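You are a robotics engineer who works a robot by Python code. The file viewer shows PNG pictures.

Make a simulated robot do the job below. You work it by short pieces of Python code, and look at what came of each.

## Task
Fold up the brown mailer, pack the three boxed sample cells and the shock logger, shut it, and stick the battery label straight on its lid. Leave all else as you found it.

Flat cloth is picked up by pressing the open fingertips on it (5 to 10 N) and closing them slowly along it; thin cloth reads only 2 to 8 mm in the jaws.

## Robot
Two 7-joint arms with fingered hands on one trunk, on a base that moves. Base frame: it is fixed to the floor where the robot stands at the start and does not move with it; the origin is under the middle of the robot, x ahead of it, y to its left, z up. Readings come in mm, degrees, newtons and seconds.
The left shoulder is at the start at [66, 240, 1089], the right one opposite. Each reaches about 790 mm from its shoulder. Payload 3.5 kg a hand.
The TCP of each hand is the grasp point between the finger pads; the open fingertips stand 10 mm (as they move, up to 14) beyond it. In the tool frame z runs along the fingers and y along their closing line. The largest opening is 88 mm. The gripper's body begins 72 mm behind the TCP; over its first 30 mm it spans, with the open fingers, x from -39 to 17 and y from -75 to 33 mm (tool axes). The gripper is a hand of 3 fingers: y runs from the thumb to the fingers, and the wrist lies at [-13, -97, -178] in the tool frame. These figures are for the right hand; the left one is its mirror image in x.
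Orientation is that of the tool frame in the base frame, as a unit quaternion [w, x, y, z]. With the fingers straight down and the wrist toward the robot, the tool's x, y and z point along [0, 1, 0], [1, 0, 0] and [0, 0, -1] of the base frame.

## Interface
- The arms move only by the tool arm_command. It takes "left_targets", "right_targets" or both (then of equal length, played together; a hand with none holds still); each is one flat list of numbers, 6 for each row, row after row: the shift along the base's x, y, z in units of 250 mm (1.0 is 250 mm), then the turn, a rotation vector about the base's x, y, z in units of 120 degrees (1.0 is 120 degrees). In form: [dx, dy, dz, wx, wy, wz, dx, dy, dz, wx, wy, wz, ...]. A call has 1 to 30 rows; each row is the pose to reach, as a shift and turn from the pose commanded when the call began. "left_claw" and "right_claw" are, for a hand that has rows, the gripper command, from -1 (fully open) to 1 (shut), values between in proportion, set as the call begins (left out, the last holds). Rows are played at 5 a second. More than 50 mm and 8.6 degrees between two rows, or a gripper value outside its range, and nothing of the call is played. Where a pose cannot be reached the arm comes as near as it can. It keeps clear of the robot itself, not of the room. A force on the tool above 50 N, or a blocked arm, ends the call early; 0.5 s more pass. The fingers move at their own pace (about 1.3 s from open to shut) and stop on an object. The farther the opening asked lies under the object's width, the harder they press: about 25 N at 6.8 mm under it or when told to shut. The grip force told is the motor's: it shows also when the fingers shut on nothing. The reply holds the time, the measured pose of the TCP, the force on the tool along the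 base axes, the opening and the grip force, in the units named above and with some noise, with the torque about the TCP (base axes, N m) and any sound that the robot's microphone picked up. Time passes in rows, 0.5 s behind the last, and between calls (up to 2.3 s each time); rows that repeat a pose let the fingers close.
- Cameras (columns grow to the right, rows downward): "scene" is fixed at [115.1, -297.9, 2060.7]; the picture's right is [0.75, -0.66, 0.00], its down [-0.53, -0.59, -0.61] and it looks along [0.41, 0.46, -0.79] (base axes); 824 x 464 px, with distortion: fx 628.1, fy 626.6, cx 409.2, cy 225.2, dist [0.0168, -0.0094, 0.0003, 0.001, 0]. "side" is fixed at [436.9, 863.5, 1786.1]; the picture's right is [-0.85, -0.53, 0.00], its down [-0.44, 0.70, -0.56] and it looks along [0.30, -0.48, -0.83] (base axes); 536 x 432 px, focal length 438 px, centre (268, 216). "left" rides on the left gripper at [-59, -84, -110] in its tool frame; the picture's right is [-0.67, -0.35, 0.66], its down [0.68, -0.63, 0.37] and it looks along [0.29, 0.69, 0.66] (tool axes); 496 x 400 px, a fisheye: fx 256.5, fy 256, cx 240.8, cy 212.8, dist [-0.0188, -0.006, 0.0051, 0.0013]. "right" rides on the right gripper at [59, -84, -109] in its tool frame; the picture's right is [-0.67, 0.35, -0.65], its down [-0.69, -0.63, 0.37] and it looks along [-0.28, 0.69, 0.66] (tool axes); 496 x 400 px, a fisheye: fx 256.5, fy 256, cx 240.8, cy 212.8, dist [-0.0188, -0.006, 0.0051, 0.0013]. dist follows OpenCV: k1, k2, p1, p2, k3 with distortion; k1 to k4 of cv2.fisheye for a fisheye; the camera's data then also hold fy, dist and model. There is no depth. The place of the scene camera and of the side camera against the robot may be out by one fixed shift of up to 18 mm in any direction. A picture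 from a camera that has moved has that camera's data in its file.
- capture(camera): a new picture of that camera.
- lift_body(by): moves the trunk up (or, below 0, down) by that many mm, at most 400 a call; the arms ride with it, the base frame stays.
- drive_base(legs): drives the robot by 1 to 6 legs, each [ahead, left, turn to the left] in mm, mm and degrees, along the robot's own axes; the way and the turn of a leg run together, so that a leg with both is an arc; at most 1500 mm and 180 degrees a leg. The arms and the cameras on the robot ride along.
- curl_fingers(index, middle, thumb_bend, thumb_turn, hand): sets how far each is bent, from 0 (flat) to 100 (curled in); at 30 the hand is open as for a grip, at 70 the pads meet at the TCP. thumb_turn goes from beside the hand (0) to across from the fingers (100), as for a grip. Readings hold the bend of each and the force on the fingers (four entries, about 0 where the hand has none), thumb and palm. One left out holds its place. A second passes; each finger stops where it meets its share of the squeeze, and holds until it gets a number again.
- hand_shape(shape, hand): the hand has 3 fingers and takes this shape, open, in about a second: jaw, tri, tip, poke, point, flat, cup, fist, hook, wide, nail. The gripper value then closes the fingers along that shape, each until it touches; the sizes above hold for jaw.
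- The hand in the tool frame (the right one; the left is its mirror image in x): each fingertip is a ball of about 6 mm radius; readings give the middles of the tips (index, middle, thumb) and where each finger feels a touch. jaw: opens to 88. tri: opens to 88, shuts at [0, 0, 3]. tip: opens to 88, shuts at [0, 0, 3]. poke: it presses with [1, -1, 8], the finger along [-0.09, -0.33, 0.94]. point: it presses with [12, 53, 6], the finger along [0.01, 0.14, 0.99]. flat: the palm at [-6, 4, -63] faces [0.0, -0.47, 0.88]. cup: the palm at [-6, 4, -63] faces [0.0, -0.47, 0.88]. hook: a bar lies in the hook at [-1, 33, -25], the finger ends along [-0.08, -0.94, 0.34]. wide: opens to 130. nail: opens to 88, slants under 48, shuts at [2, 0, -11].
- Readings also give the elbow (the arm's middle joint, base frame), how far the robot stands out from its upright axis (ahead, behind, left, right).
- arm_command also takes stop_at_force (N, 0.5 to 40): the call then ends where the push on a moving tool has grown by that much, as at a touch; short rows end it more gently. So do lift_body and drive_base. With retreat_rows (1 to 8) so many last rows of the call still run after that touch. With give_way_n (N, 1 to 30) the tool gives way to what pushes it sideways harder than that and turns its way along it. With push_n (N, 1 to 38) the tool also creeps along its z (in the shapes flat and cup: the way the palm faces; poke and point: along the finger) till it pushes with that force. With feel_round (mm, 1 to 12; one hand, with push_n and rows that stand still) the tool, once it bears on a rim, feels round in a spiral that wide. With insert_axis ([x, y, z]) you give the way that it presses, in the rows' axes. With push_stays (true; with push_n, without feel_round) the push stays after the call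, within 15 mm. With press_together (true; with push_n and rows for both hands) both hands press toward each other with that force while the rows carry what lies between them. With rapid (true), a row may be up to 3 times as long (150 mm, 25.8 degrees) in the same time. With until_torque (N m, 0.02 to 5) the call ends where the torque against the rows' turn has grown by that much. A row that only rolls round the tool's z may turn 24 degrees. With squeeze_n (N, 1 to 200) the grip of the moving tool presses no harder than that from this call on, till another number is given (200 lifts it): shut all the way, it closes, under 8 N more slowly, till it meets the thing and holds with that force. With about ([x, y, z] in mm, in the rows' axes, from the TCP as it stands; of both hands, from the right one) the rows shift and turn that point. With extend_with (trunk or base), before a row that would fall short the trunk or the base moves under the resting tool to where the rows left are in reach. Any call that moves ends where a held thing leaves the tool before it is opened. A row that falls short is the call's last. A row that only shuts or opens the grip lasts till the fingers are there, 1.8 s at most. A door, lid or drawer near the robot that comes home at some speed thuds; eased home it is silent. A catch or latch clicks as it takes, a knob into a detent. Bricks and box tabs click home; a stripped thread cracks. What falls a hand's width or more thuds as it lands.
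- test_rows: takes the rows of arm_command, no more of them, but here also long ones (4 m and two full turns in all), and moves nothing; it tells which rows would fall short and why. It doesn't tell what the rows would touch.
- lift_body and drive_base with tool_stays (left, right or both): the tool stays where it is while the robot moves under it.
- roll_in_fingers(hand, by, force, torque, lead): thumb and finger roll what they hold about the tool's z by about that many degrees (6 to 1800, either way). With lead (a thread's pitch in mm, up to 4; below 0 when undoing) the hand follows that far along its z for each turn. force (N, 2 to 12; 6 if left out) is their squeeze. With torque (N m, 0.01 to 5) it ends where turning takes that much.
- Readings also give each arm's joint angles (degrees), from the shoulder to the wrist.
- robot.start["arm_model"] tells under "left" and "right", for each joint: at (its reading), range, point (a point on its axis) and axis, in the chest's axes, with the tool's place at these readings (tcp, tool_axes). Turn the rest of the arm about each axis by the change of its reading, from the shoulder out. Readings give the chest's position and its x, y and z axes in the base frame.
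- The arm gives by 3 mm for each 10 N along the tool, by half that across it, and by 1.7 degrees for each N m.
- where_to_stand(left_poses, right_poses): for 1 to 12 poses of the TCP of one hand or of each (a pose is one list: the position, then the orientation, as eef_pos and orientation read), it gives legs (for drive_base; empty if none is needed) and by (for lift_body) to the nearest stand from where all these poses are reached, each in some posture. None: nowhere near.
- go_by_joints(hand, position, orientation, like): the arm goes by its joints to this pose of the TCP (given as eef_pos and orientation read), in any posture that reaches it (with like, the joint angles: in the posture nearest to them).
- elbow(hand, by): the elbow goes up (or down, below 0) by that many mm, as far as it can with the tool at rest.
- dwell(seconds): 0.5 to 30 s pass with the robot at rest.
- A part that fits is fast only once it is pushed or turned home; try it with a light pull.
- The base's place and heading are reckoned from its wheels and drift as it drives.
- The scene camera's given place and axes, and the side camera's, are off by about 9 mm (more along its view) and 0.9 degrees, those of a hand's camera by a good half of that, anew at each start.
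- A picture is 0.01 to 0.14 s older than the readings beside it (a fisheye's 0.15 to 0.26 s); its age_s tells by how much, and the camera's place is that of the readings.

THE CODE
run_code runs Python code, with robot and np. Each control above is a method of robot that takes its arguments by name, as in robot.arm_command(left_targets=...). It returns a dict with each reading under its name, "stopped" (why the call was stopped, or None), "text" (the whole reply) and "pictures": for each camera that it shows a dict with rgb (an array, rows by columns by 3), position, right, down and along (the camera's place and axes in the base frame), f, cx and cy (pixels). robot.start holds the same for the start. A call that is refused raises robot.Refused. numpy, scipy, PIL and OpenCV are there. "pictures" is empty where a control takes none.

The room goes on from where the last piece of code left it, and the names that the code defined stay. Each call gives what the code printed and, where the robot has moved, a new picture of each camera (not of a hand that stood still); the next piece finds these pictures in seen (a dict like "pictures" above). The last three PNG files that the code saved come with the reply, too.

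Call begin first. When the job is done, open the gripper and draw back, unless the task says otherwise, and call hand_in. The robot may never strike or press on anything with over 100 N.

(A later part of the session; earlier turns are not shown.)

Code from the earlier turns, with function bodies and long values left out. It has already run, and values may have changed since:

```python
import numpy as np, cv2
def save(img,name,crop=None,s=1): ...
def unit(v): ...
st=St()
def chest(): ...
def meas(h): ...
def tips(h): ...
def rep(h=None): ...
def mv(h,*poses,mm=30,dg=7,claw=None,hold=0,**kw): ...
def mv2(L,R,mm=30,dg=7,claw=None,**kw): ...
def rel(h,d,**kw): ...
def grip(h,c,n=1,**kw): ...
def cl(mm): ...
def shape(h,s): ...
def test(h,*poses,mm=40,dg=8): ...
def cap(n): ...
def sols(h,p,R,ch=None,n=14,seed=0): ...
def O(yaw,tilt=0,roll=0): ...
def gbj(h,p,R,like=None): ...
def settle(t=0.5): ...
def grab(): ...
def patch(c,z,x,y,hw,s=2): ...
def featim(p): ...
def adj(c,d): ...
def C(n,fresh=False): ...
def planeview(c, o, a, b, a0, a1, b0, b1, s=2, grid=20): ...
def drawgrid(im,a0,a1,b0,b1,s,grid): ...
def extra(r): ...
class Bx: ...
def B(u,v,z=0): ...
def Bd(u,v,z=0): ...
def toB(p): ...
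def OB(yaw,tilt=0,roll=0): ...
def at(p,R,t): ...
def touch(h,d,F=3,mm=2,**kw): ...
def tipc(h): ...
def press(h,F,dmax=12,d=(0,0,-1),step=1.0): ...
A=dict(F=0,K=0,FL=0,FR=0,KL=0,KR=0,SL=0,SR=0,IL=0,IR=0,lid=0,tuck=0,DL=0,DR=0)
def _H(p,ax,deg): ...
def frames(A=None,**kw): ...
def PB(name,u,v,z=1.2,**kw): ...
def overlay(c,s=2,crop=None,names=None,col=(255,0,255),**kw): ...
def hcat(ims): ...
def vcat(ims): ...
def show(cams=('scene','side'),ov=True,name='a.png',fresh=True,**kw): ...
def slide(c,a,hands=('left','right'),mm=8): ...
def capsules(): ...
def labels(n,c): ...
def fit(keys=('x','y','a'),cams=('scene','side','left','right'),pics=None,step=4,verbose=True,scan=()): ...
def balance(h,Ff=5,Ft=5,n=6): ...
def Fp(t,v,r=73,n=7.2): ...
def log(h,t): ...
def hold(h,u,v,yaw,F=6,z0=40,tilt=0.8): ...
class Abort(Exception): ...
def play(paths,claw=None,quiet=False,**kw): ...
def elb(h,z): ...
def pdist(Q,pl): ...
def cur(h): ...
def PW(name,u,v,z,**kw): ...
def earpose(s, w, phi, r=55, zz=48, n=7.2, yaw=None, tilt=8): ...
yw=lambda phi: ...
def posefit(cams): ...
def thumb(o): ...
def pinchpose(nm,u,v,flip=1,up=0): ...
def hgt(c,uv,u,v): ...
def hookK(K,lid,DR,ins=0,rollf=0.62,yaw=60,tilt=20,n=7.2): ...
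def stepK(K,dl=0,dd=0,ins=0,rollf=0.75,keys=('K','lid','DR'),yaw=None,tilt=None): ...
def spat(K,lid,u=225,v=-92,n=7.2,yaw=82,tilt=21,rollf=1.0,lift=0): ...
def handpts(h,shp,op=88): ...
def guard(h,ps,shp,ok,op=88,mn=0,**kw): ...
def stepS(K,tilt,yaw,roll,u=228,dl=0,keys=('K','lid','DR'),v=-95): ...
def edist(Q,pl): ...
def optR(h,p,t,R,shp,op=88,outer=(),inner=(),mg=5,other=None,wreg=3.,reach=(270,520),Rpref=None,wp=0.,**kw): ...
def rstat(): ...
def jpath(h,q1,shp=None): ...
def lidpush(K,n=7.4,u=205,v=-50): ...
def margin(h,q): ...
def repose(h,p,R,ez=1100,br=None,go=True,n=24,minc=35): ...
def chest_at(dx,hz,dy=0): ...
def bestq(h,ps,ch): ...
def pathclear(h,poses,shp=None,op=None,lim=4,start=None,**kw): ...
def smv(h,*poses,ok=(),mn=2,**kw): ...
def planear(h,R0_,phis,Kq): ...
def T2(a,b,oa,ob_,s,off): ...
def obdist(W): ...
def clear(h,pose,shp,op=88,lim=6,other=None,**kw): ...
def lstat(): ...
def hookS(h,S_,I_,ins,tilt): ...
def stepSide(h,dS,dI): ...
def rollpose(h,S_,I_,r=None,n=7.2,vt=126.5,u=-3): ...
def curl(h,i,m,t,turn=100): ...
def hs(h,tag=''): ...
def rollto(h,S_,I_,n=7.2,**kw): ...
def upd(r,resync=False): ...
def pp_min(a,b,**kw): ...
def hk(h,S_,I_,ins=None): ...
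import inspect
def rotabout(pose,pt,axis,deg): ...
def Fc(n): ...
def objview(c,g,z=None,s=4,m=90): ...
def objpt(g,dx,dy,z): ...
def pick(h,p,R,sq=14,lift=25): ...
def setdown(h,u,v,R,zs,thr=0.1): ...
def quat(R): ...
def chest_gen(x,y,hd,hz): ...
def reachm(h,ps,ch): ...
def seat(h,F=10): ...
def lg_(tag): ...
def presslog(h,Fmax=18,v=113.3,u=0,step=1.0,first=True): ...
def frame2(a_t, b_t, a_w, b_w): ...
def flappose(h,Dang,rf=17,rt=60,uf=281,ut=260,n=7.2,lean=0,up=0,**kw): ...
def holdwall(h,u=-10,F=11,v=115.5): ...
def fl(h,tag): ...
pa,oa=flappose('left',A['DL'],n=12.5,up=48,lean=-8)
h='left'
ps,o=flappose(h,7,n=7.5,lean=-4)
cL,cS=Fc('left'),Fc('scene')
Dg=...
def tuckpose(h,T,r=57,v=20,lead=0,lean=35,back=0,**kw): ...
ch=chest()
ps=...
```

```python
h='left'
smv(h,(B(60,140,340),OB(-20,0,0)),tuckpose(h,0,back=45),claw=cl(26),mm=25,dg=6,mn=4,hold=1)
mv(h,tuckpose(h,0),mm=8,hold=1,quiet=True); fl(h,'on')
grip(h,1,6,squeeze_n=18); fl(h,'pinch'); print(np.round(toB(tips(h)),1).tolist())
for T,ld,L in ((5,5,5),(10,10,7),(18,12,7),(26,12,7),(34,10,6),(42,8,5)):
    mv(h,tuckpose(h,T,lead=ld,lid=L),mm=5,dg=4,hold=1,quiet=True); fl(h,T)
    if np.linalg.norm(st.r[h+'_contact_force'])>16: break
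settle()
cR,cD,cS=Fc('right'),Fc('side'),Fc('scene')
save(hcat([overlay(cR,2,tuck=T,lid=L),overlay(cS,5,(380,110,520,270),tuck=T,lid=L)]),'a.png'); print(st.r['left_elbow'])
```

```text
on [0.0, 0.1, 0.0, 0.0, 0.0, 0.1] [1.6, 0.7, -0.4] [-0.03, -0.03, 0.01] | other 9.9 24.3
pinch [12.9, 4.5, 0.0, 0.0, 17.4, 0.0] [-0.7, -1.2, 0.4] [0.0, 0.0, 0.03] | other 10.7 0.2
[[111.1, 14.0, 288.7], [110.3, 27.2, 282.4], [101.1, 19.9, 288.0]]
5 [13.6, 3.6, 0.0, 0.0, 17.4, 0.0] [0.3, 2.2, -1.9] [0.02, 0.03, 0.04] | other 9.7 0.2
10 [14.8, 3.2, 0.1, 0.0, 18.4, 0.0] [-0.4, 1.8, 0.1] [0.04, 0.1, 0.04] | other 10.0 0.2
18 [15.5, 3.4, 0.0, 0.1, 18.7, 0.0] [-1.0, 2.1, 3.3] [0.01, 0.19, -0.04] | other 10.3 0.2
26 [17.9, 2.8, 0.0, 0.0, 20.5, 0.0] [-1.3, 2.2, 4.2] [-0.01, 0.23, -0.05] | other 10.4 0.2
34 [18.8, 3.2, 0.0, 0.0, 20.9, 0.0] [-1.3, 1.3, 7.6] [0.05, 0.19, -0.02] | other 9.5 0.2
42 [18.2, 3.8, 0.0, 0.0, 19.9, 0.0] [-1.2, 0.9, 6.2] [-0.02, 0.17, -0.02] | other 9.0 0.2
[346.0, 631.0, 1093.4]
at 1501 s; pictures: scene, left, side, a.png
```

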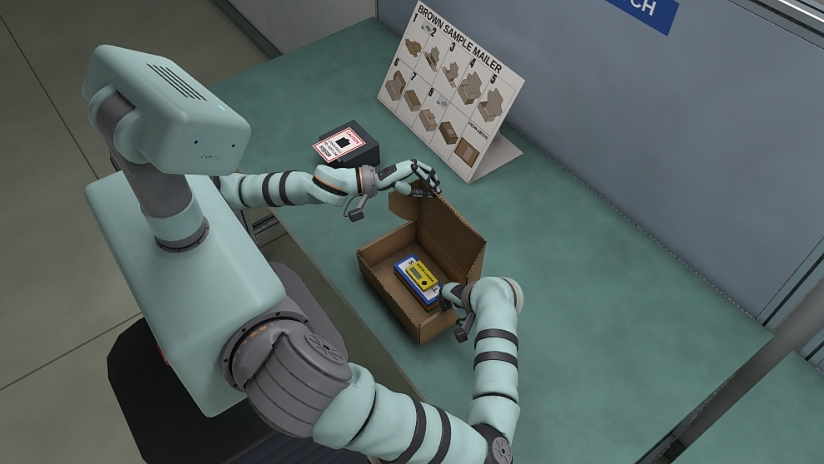

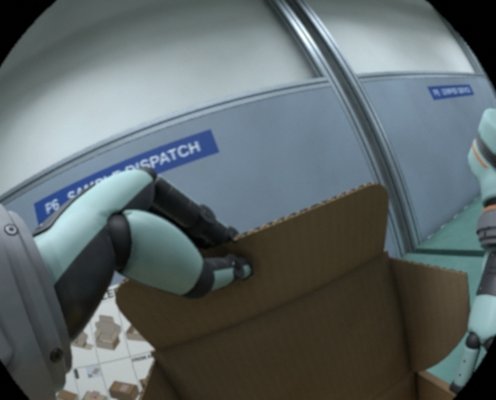

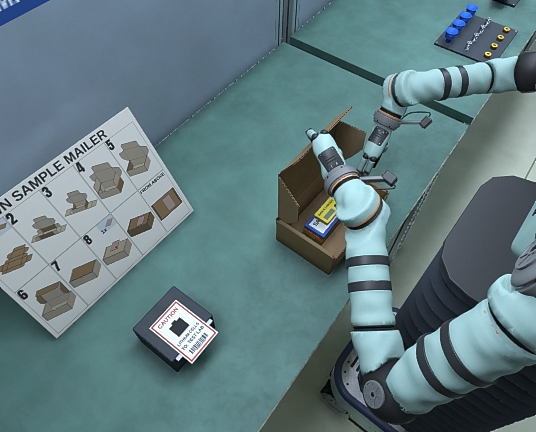

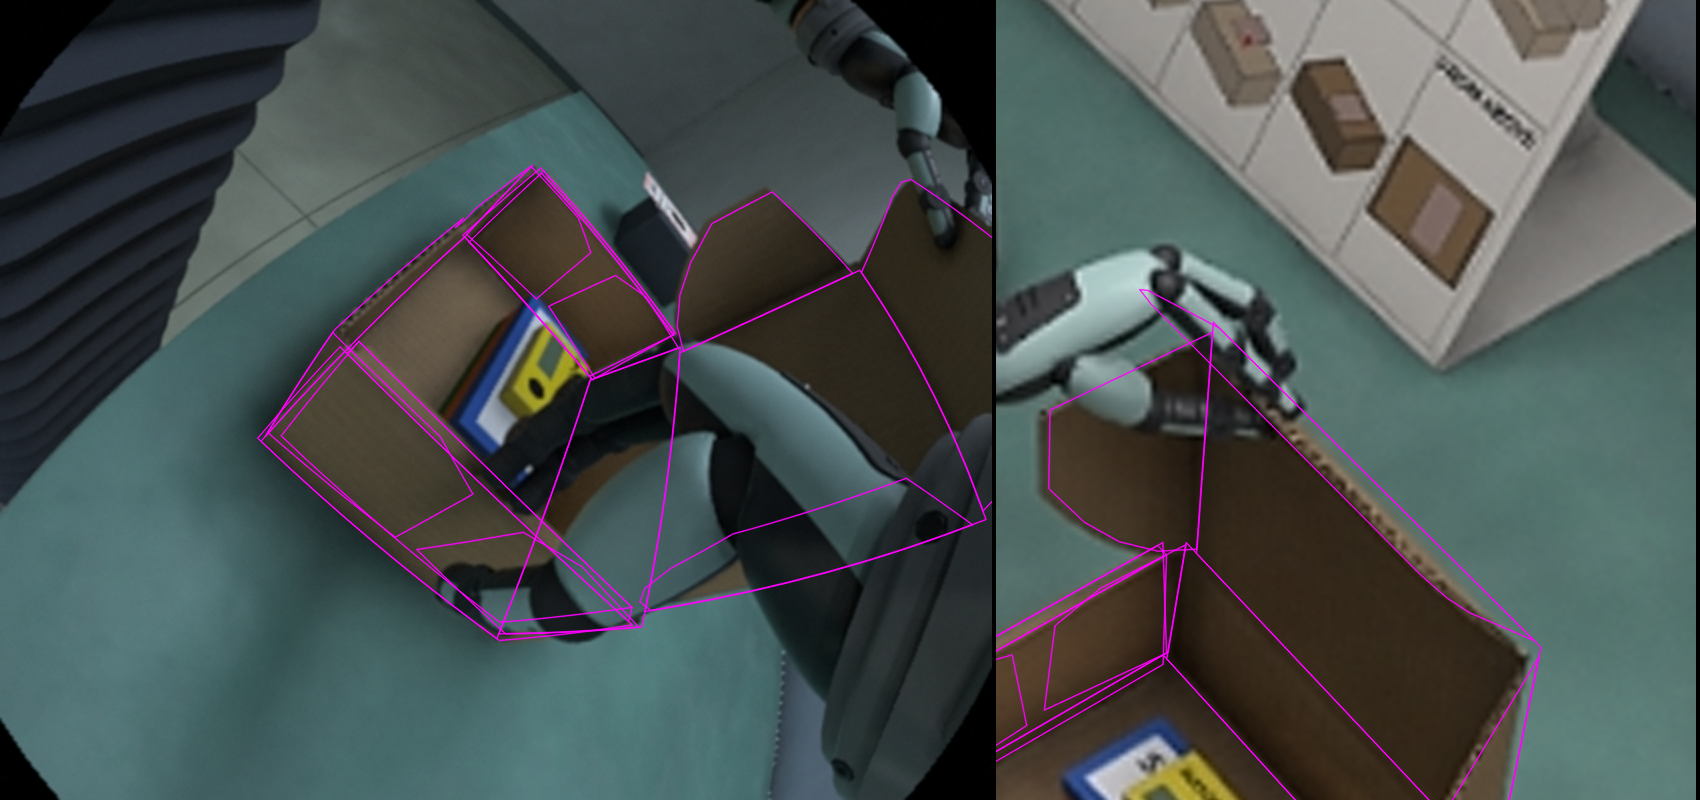

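```python
for T,ld,L in ((52,5,4),(62,2,3),(72,-2,3),(82,-6,3),(90,-9,3),(98,-12,3)):
    mv(h,tuckpose(h,T,lead=ld,lid=L),mm=5,dg=4,hold=1,quiet=True); fl(h,T)
    if np.linalg.norm(st.r[h+'_contact_force'])>14: break
settle(); print(st.r['left_elbow'])
cR,cD,cS=Fc('right'),Fc('side'),Fc('scene')
save(hcat([overlay(cR,2,tuck=T,lid=L),overlay(cS,5,(380,110,520,270),tuck=T,lid=L)]),'a.png')
A.update(tuck=T,lid=L)
fit(('K','lid','tuck'),step=2)
```

```text
52 [15.9, 4.9, 0.0, 0.1, 16.7, 0.0] [-1.0, -1.1, 6.1] [-0.08, 0.04, 0.06] | other 10.5 0.2
62 [15.4, 4.8, 0.0, 0.0, 16.7, 0.0] [-1.5, 0.1, 4.4] [-0.06, 0.05, 0.04] | other 9.4 0.2
72 [15.0, 5.6, 0.1, 0.0, 16.2, 0.0] [-1.2, -0.7, 5.6] [-0.06, -0.03, 0.04] | other 10.1 0.2
82 [14.6, 6.4, 0.1, 0.0, 16.7, 0.0] [-1.2, -2.2, 4.4] [-0.09, -0.02, -0.02] | other 9.5 0.2
90 [14.2, 7.2, 0.0, 0.0, 16.8, 0.0] [-1.3, -3.3, 4.8] [-0.09, -0.05, 0.02] | other 9.2 0.2
98 [14.4, 7.8, 0.0, 0.1, 17.5, 0.0] [-1.3, -3.0, 4.9] [-0.1, -0.06, 0.03] | other 10.4 0.2
[243.3, 493.2, 1048.4]
fit {'K': 82.2, 'lid': 1.9, 'tuck': 101.0}
at 1507 s; pictures: scene, left, side, a.png
```

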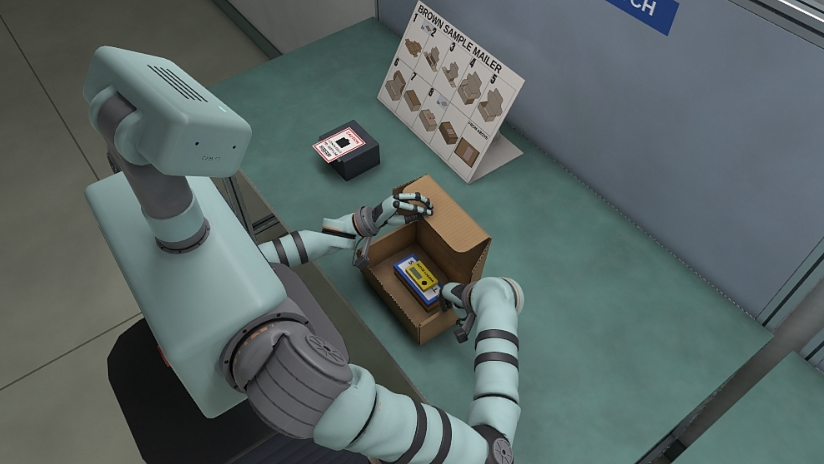

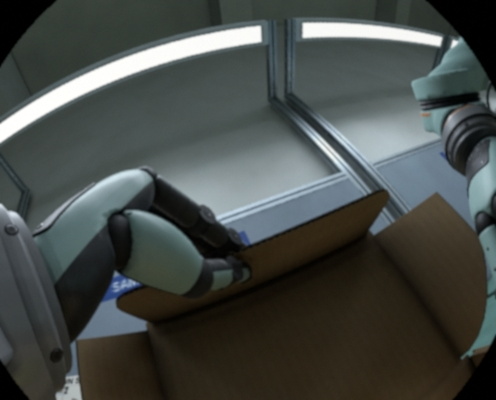

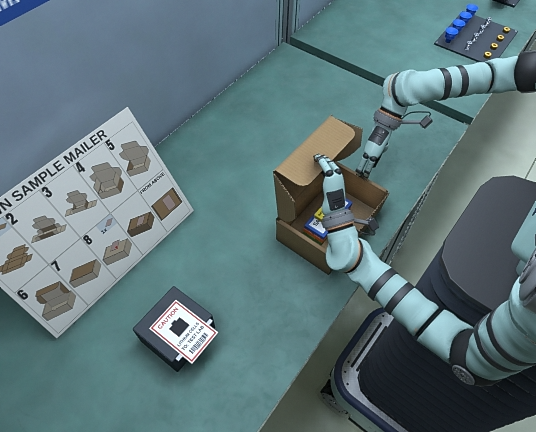

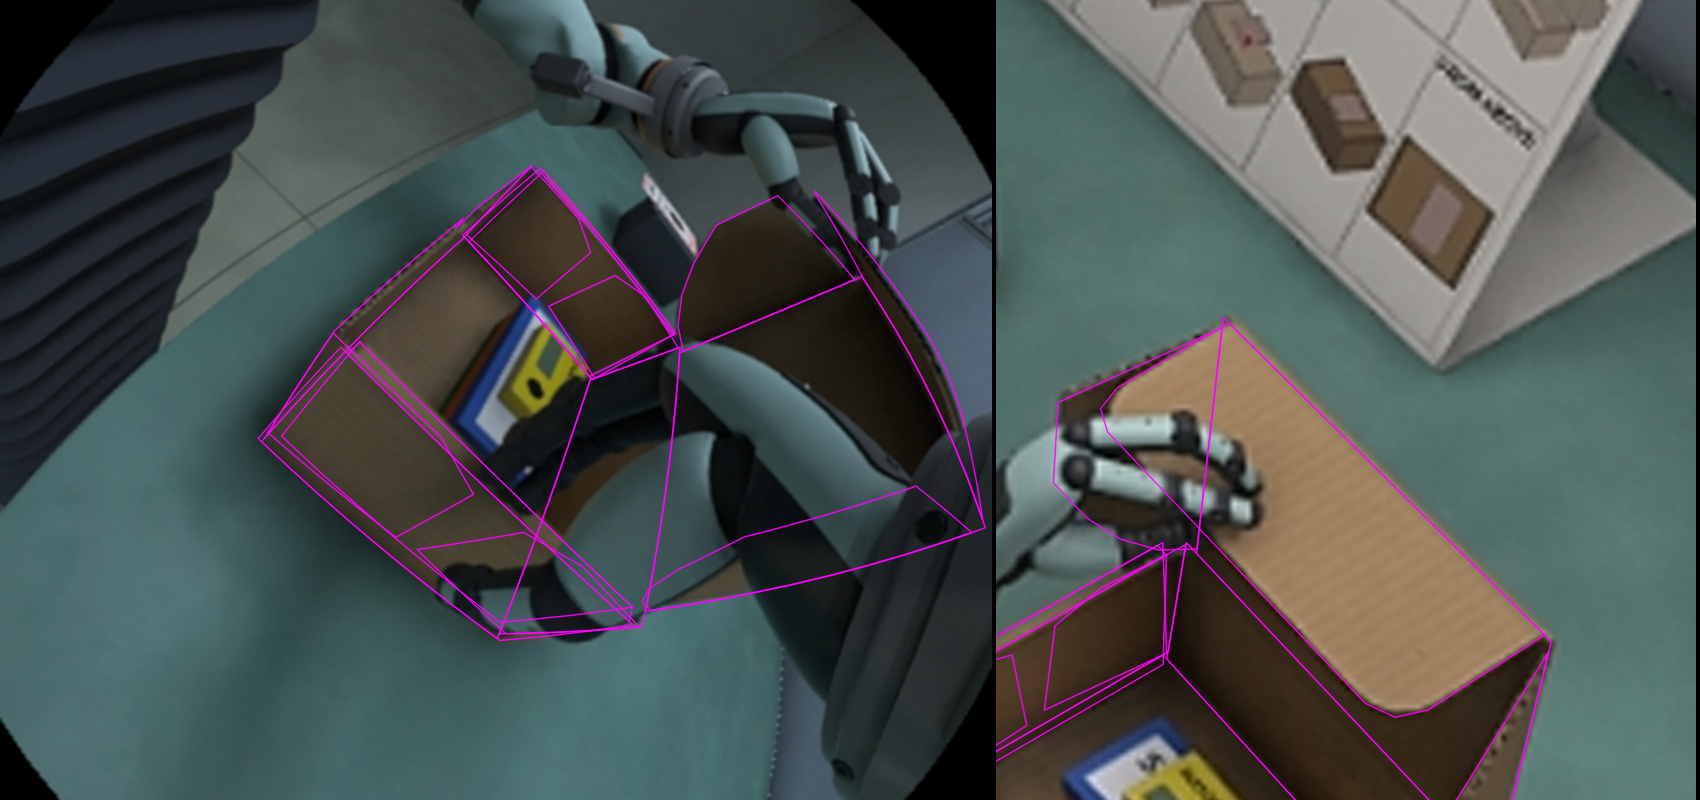

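```python
for T,ld,L in ((88,-9,2),(78,-5,2),(69,-2,2)):
    mv(h,tuckpose(h,T,lead=ld,lid=L,K=81.8),mm=5,dg=4,hold=1,quiet=True); fl(h,T)
grip(h,cl(26),4,squeeze_n=200); fl(h,'open')
mv(h,tuckpose(h,69,lead=-2,lid=2,K=81.8,back=50),mm=10,quiet=True)
A.update(tuck=68)
ps=[(B(-20,150,300),OB(-40,25)),(B(-10,240,230),OB(-70,10))]
print(test(h,*ps))
smv(h,*ps,mm=25,dg=6,mn=5)
rel('right',Bd(0,0,8),mm=3,quiet=True); rel('right',Bd(-5,-10,40),mm=15)
smv('right',(B(-10,-240,230),OB(70,10)),mm=25,dg=6); settle()
fit(('x','y','a','K','lid','DL','DR','tuck'),step=2)
cL,cR=Fc('left'),Fc('right')
save(hcat([overlay(cL,2),overlay(cR,2)]),'a.png')
print(st.r['left_joint angles'],st.r['right_joint angles'])
```

```text
88 [13.5, 5.2, 0.0, 0.0, 16.9, 0.0] [-1.0, -5.0, 2.0] [-0.04, -0.01, -0.01] | other 9.9 0.2
78 [13.2, 4.8, 0.0, 0.1, 17.1, 0.0] [-0.7, -5.5, 1.2] [-0.02, -0.02, 0.0] | other 10.6 0.2
69 [13.3, 4.2, 0.1, 0.0, 17.4, 0.0] [-1.0, -5.6, 0.9] [0.01, 0.01, 0.0] | other 10.7 0.2
open [0.0, 0.0, 0.0, 0.0, 0.1, 0.1] [-0.3, 0.4, -0.3] [-0.02, 0.02, 0.0] | other 10.7 23.8
every row is in reach
left fingertips at the last pose, as now bent (base frame): [[628.0, 489.0, 1089.0], [643.0, 492.0, 1089.0], [624.0, 528.0, 1083.0]]
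fit {'x': 609.3, 'y': 267.1, 'a': -6.2, 'K': 82.6, 'lid': 1.5, 'DL': 73.1, 'DR': 67.2, 'tuck': 67.2}
[17.5, 75.4, -26.2, 108.8, 127.1, -61.8, -36.8] [24.6, 64.4, -31.1, 116.2, 108.1, -63.1, -16.6]
at 1522 s; pictures: scene, right, left, side, a.png
```

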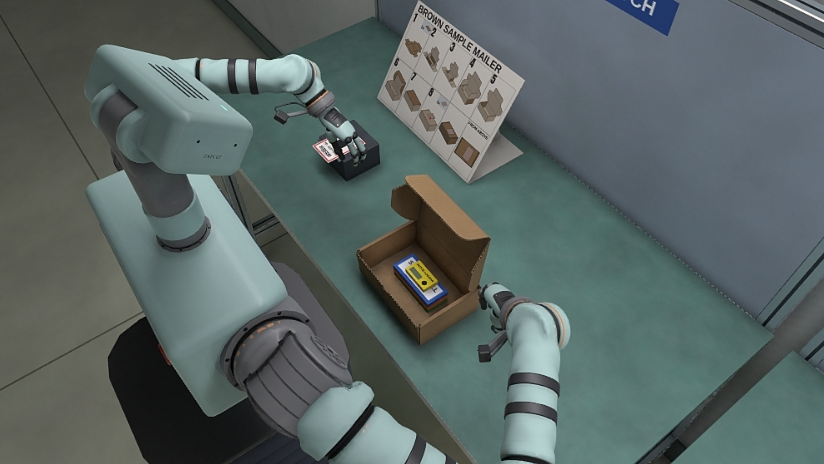

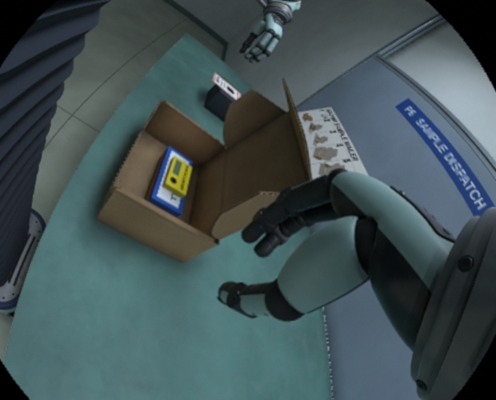

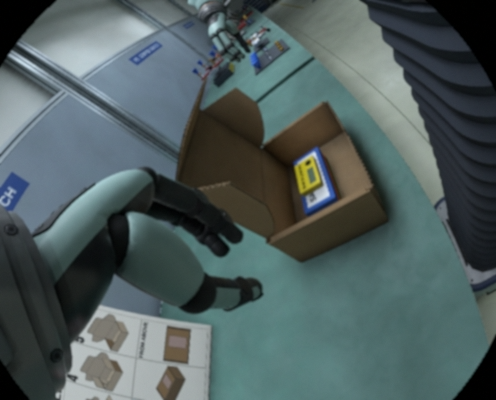

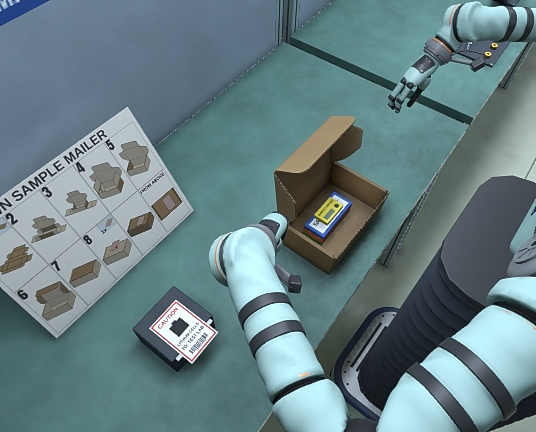

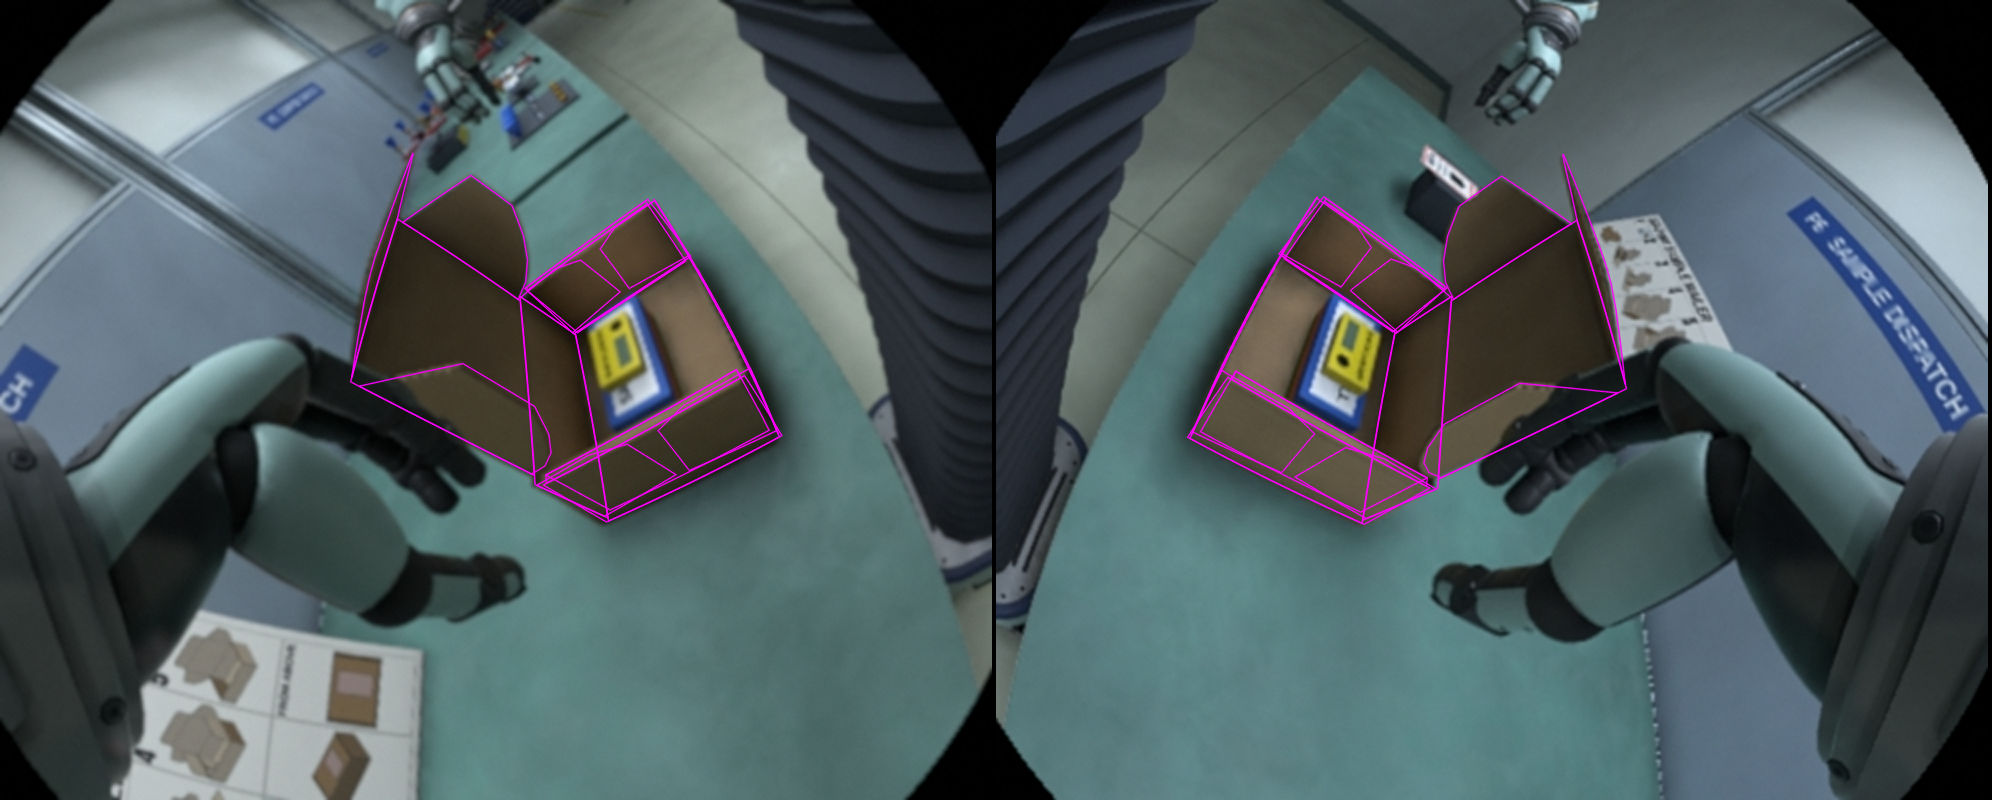

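```python
def KL(psi): 
    K=float(np.interp(psi,[84,96],[88,82.5])); return dict(K=K,lid=180-K-psi)
def cornerpose(h,psi,Dang=93,beta=45,af=125,wf=19,at_=108,rt=48,gap=0,out=0,kl=None):
    s=1 if h=='left' else -1; nm='DL' if s>0 else 'DR'; kw=kl or KL(psi)
    Pf=B(*PB('lid',157+af,s*(107-wf),1.2-7.2-gap,**kw)); Pt=B(*PB(nm,157+at_,s*(107+rt),1.2-7.2,**kw,**{nm:Dang}))
    ea=unit(B(*PB('lid',300,0,1.2,**kw))-B(*PB('lid',200,0,1.2,**kw))); en=unit(B(*PB('lid',300,0,11.2,**kw))-B(*PB('lid',300,0,1.2,**kw))); w=-s*Bd(0,1,0)
    y=unit(Pf-Pt); z0=unit(-ea+y*(ea@y)); z1=np.cross(y,z0); z1*=np.sign(z1@w)
    z=z0*np.cos(np.radians(beta))+z1*np.sin(np.radians(beta))
    L=np.linalg.norm(Pf-Pt); best=None
    for xf in (9*s,-5*s):
        d=np.sqrt(L*L-xf*xf); o=d-12.5
        tf=np.array([xf,o/2+6,3]); tt=np.array([0,-(o/2+6.5),3])
        R=frame2(tf-tt,np.array([0,0,1.]),Pf-Pt,z); p=Pf-R@tf
        oth=p+R@np.array([(-5 if xf==9*s else 9)*s,o/2+6,3])
        if (oth-Pf)@en<=0: return (p-w*out,R),o
ch=chest()
for h in ('right','left'):
    for psi in (96,80,65,50,42):
        ps,o=cornerpose(h,psi)
        print(h,psi,round(o),np.round(toB(ps[0])),bestq(h,ps,ch),clear(h,ps,'jaw',o,lim=6,DL=93,DR=93,**KL(psi)))
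    ps,o=cornerpose(h,96,gap=3,out=38); print(clear(h,ps,'jaw',o,lim=10))
    print(test(h,ps,*[cornerpose(h,psi)[0] for psi in (96,80,65,50,42)]))
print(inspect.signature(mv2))
```

```text
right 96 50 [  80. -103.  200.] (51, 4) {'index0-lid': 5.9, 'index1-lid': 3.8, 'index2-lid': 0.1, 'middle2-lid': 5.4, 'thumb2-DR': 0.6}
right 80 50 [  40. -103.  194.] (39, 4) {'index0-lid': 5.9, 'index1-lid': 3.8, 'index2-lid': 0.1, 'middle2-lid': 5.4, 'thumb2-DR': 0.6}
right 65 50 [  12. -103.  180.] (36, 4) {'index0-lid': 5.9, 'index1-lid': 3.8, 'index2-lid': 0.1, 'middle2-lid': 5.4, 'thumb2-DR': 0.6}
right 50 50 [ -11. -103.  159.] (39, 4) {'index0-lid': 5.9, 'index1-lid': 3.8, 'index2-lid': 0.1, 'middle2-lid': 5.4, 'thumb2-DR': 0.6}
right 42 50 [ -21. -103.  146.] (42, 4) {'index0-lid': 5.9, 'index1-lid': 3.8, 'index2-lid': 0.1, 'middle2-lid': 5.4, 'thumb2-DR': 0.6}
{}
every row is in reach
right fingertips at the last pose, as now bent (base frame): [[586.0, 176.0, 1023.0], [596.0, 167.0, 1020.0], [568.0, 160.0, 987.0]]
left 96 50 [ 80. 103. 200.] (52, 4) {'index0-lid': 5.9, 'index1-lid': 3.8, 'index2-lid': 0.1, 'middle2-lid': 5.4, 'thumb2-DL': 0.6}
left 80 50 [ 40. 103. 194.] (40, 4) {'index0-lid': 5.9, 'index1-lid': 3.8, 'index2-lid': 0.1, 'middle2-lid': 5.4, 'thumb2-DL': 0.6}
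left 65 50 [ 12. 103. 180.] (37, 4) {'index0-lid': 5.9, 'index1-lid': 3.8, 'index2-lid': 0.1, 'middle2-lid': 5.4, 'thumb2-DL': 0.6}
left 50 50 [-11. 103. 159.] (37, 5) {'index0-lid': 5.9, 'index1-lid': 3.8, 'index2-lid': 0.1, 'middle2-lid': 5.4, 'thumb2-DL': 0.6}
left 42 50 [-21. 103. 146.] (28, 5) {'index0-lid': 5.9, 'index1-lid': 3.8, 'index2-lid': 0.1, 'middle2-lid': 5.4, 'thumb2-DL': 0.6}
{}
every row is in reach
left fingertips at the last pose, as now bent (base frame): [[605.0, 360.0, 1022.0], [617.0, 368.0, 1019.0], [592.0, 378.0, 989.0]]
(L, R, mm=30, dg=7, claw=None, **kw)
at 1522 s; pictures: scene, side
```

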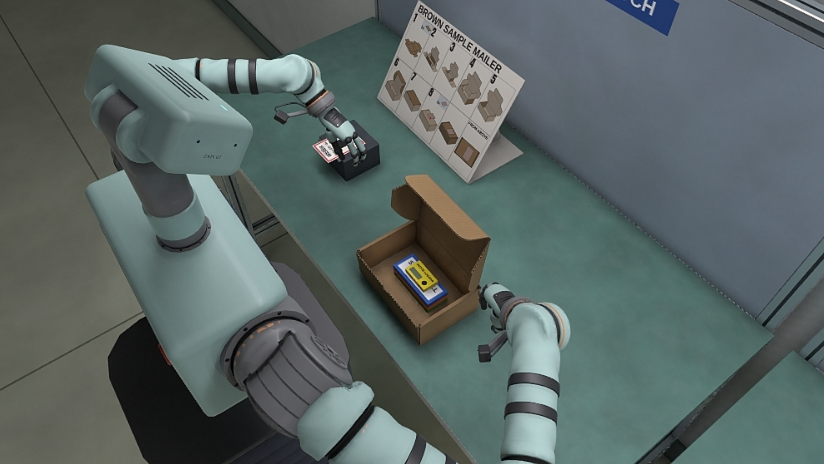

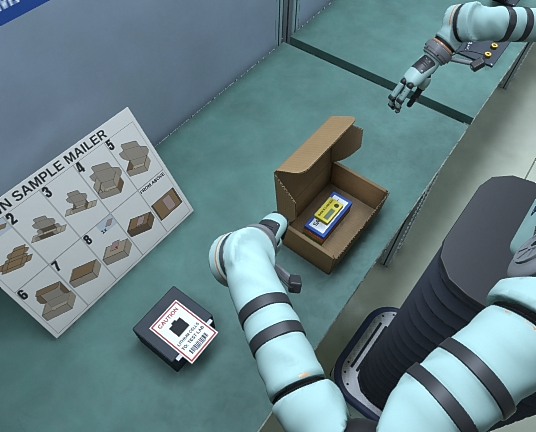

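```python
kl0=dict(K=A['K'],lid=A['lid']-1.5)
for h in ('right','left'):
    ps,o=cornerpose(h,96,out=60,kl=kl0)
    smv(h,ps,claw=cl(50.5),mm=25,dg=6,mn=6,hold=2); print(st.r[h+'_joint angles'],st.r[h+'_elbow'],st.r[h+'_opening'])
def f2(tag):
    print(tag,'L',st.r['left_finger forces'],st.r['left_contact_force'],'R',st.r['right_finger forces'],st.r['right_contact_force'])
    return max(max(st.r['left_finger forces']),max(st.r['right_finger forces']))
for out in (30,15,6,0):
    mv2([cornerpose('left',96,out=out,kl=kl0)[0]],[cornerpose('right',96,out=out,kl=kl0)[0]],mm=6,quiet=True)
    if f2(out)>4: raise Abort('force')
settle()
cL,cR,cS,cD=Fc('left'),Fc('right'),Fc('scene'),Fc('side')
save(hcat([overlay(cL,2,DL=93,DR=93),overlay(cR,2,DL=93,DR=93)]),'a.png')
save(hcat([overlay(cS,4,(340,140,530,360),DL=93,DR=93),overlay(cD,4,(240,80,400,300),DL=93,DR=93)]),'b.png')
print(np.round(toB(tips('left')),1),np.round(toB(tips('right')),1))
```

```text
[29.7, 46.1, -36.4, 91.2, 108.4, -45.9, 20.2] [336.2, -176.8, 1176.1] 48.2
[28.7, 58.4, -39.3, 88.3, 129.9, -44.8, 2.7] [419.2, 723.4, 1218.2] 50.7
30 L [0.0, 0.0, 0.1, 0.0, 0.0, 0.0] [-0.5, 0.2, -0.9] R [0.0, 0.1, 0.0, 0.0, 0.0, 0.1] [0.4, -0.3, -0.1]
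15 L [0.0, 0.0, 0.0, 0.1, 0.4, 0.0] [0.2, 0.9, 0.0] R [0.0, 0.2, 0.1, 0.0, 0.2, 0.0] [-0.5, -0.3, -0.2]
6 L [0.0, 0.0, 0.0, 0.2, 0.5, 0.0] [-0.3, 0.6, -1.0] R [0.0, 0.1, 0.0, 0.1, 0.7, 0.0] [0.4, -1.5, 1.1]
0 L [0.0, 0.0, 0.1, 0.0, 1.1, 0.0] [-0.3, 0.9, 0.1] R [0.1, 0.1, 0.1, 0.0, 0.7, 0.0] [-0.1, -1.1, 0.2]
[[108.6  88.1 202.4]
 [113.8  97.4 191.8]
 [ 52.8 112.9 194. ]] [[ 109.6  -89.9  204. ]
 [ 113.4  -98.8  193. ]
 [  51.3 -116.2  194.4]]
at 1532 s; pictures: scene, right, left, side, a.png, b.png
```

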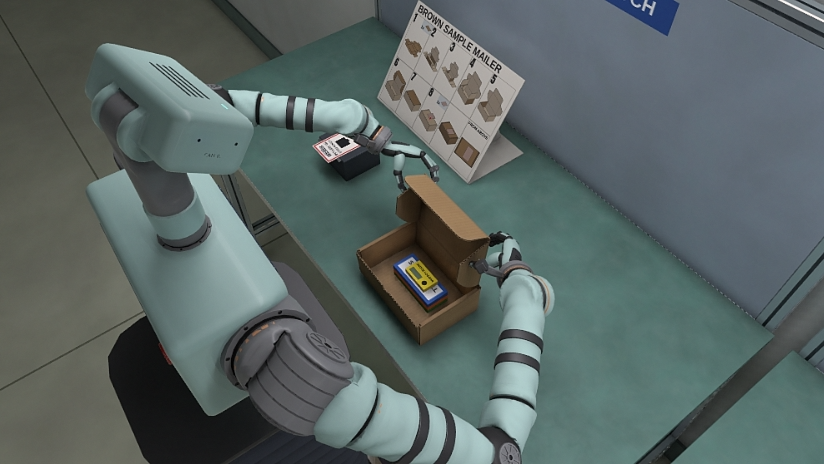

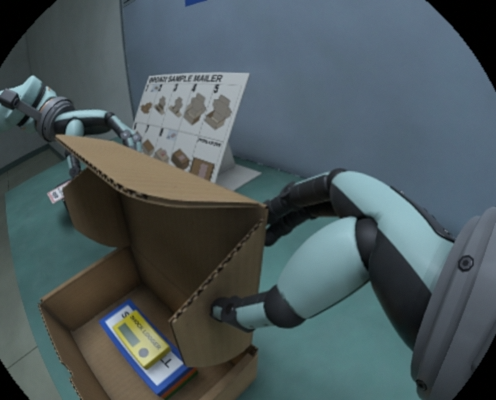

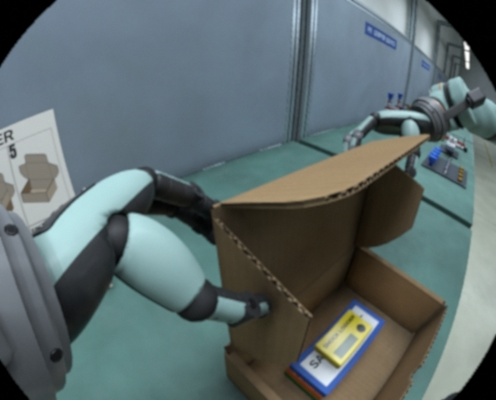

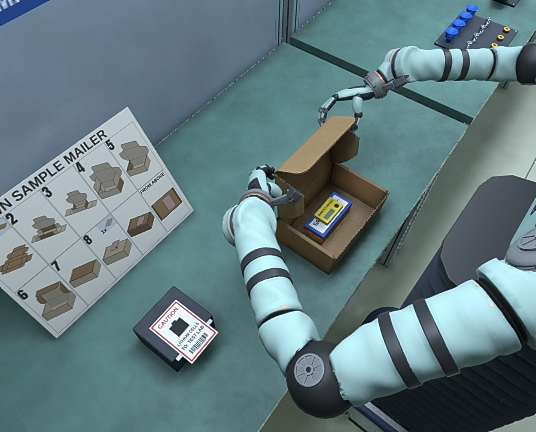

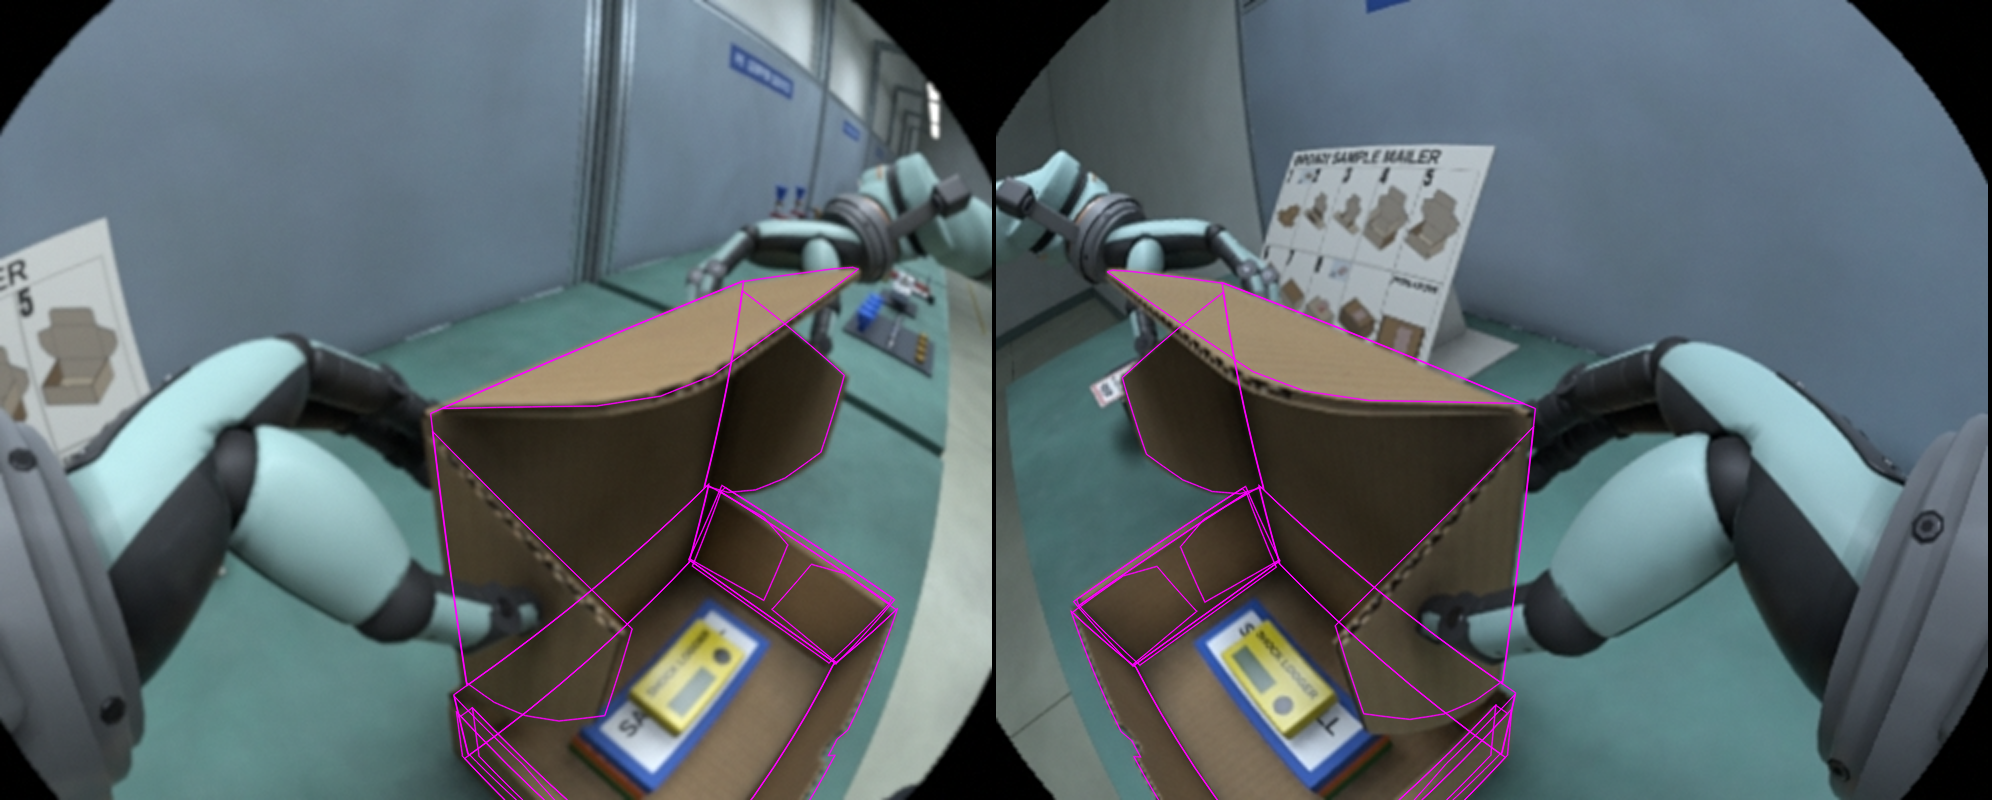

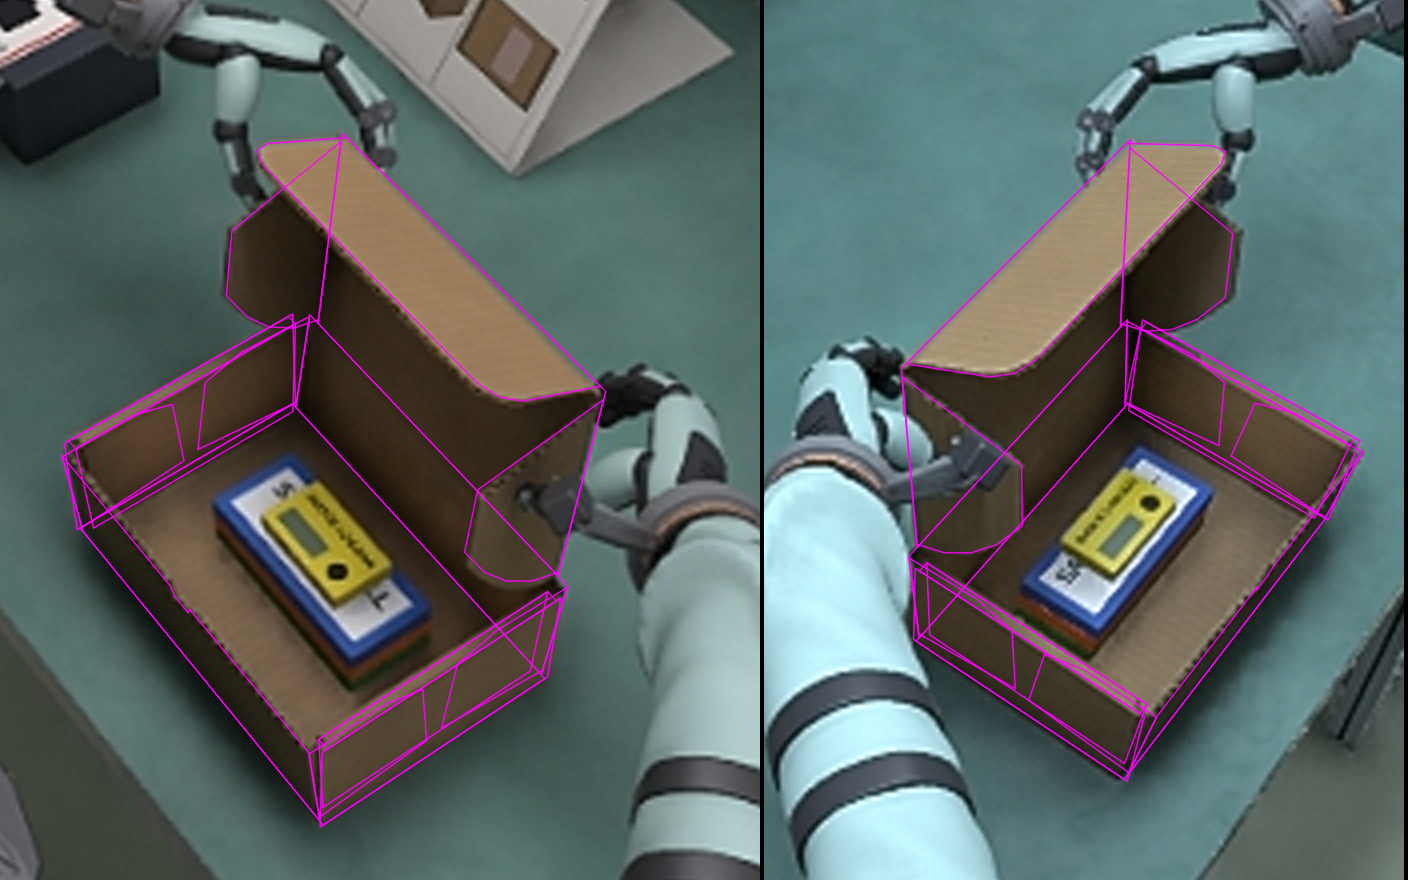

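```python
OUT={'left':-0.5,'right':-3}
def lidto(psi,**kw):
    mv2([cornerpose('left',psi,out=OUT['left'],**kw)[0]],[cornerpose('right',psi,out=OUT['right'],**kw)[0]],mm=5,dg=3,quiet=True)
    return f2(psi)
for psi in (95,89,83,77,72,69,66):
    if lidto(psi)>3.5: break
settle()
A.update(KL(psi)); A.update(DL=93,DR=93)
fit(('x','y','a','K','lid','tuck'),step=2)
cL,cR,cS,cD=Fc('left'),Fc('right'),Fc('scene'),Fc('side')
save(hcat([overlay(cL,2),overlay(cR,2)]),'a.png')
save(hcat([cv2.resize(cS['rgb'][140:360,340:530],None,fx=4,fy=4,interpolation=cv2.INTER_CUBIC),cv2.resize(cD['rgb'][80:300,240:400],None,fx=4,fy=4,interpolation=cv2.INTER_CUBIC)]),'b.png')
print(np.round(toB(tips('left')),1),np.round(toB(tips('right')),1))
```

```text
95 L [0.0, 0.1, 0.0, 0.1, 1.2, 0.1] [0.1, 0.4, 0.2] R [0.1, 0.0, 0.0, 0.0, 1.4, 0.0] [-0.8, -0.6, -1.2]
89 L [0.2, 0.0, 0.0, 0.0, 0.8, 0.1] [0.3, 1.0, -0.5] R [0.0, 0.0, 0.0, 0.1, 1.3, 0.0] [1.0, -1.9, 0.3]
83 L [2.6, 0.0, 0.1, 0.0, 2.5, 0.1] [1.1, 1.3, 0.9] R [0.1, 0.0, 0.0, 0.0, 0.9, 0.0] [-0.4, -1.5, 0.2]
77 L [1.1, 0.0, 0.0, 0.0, 1.8, 0.0] [0.9, 1.2, 1.8] R [0.0, 0.0, 0.0, 0.1, 1.3, 0.0] [-0.1, -1.5, -0.1]
72 L [1.7, 0.0, 0.0, 0.0, 1.5, 0.0] [1.3, 2.2, 2.4] R [0.0, 0.0, 0.0, 0.1, 1.0, 0.0] [-0.3, -1.7, -0.3]
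69 L [1.5, 0.1, 0.1, 0.1, 1.4, 0.0] [1.3, 1.4, 2.3] R [0.0, 0.1, 0.0, 0.0, 1.1, 0.1] [-0.3, -0.3, 0.4]
66 L [1.5, 0.0, 0.0, 0.1, 1.6, 0.0] [1.7, 1.8, 1.7] R [0.0, 0.1, 0.0, 0.0, 1.2, 0.0] [-0.1, -1.1, -0.5]
fit {'x': 609.3, 'y': 268.4, 'a': -5.5, 'K': 88.4, 'lid': 26.0, 'tuck': 68.4}
[[ 29.4  87.9 195.1]
 [ 37.3  96.5 187. ]
 [ -3.4 108.3 166.8]] [[  33.8  -87.1  199.8]
 [  42.6  -96.2  192.3]
 [ -10.9 -111.8  161.8]]
at 1541 s; pictures: scene, right, left, side, a.png, b.png
```

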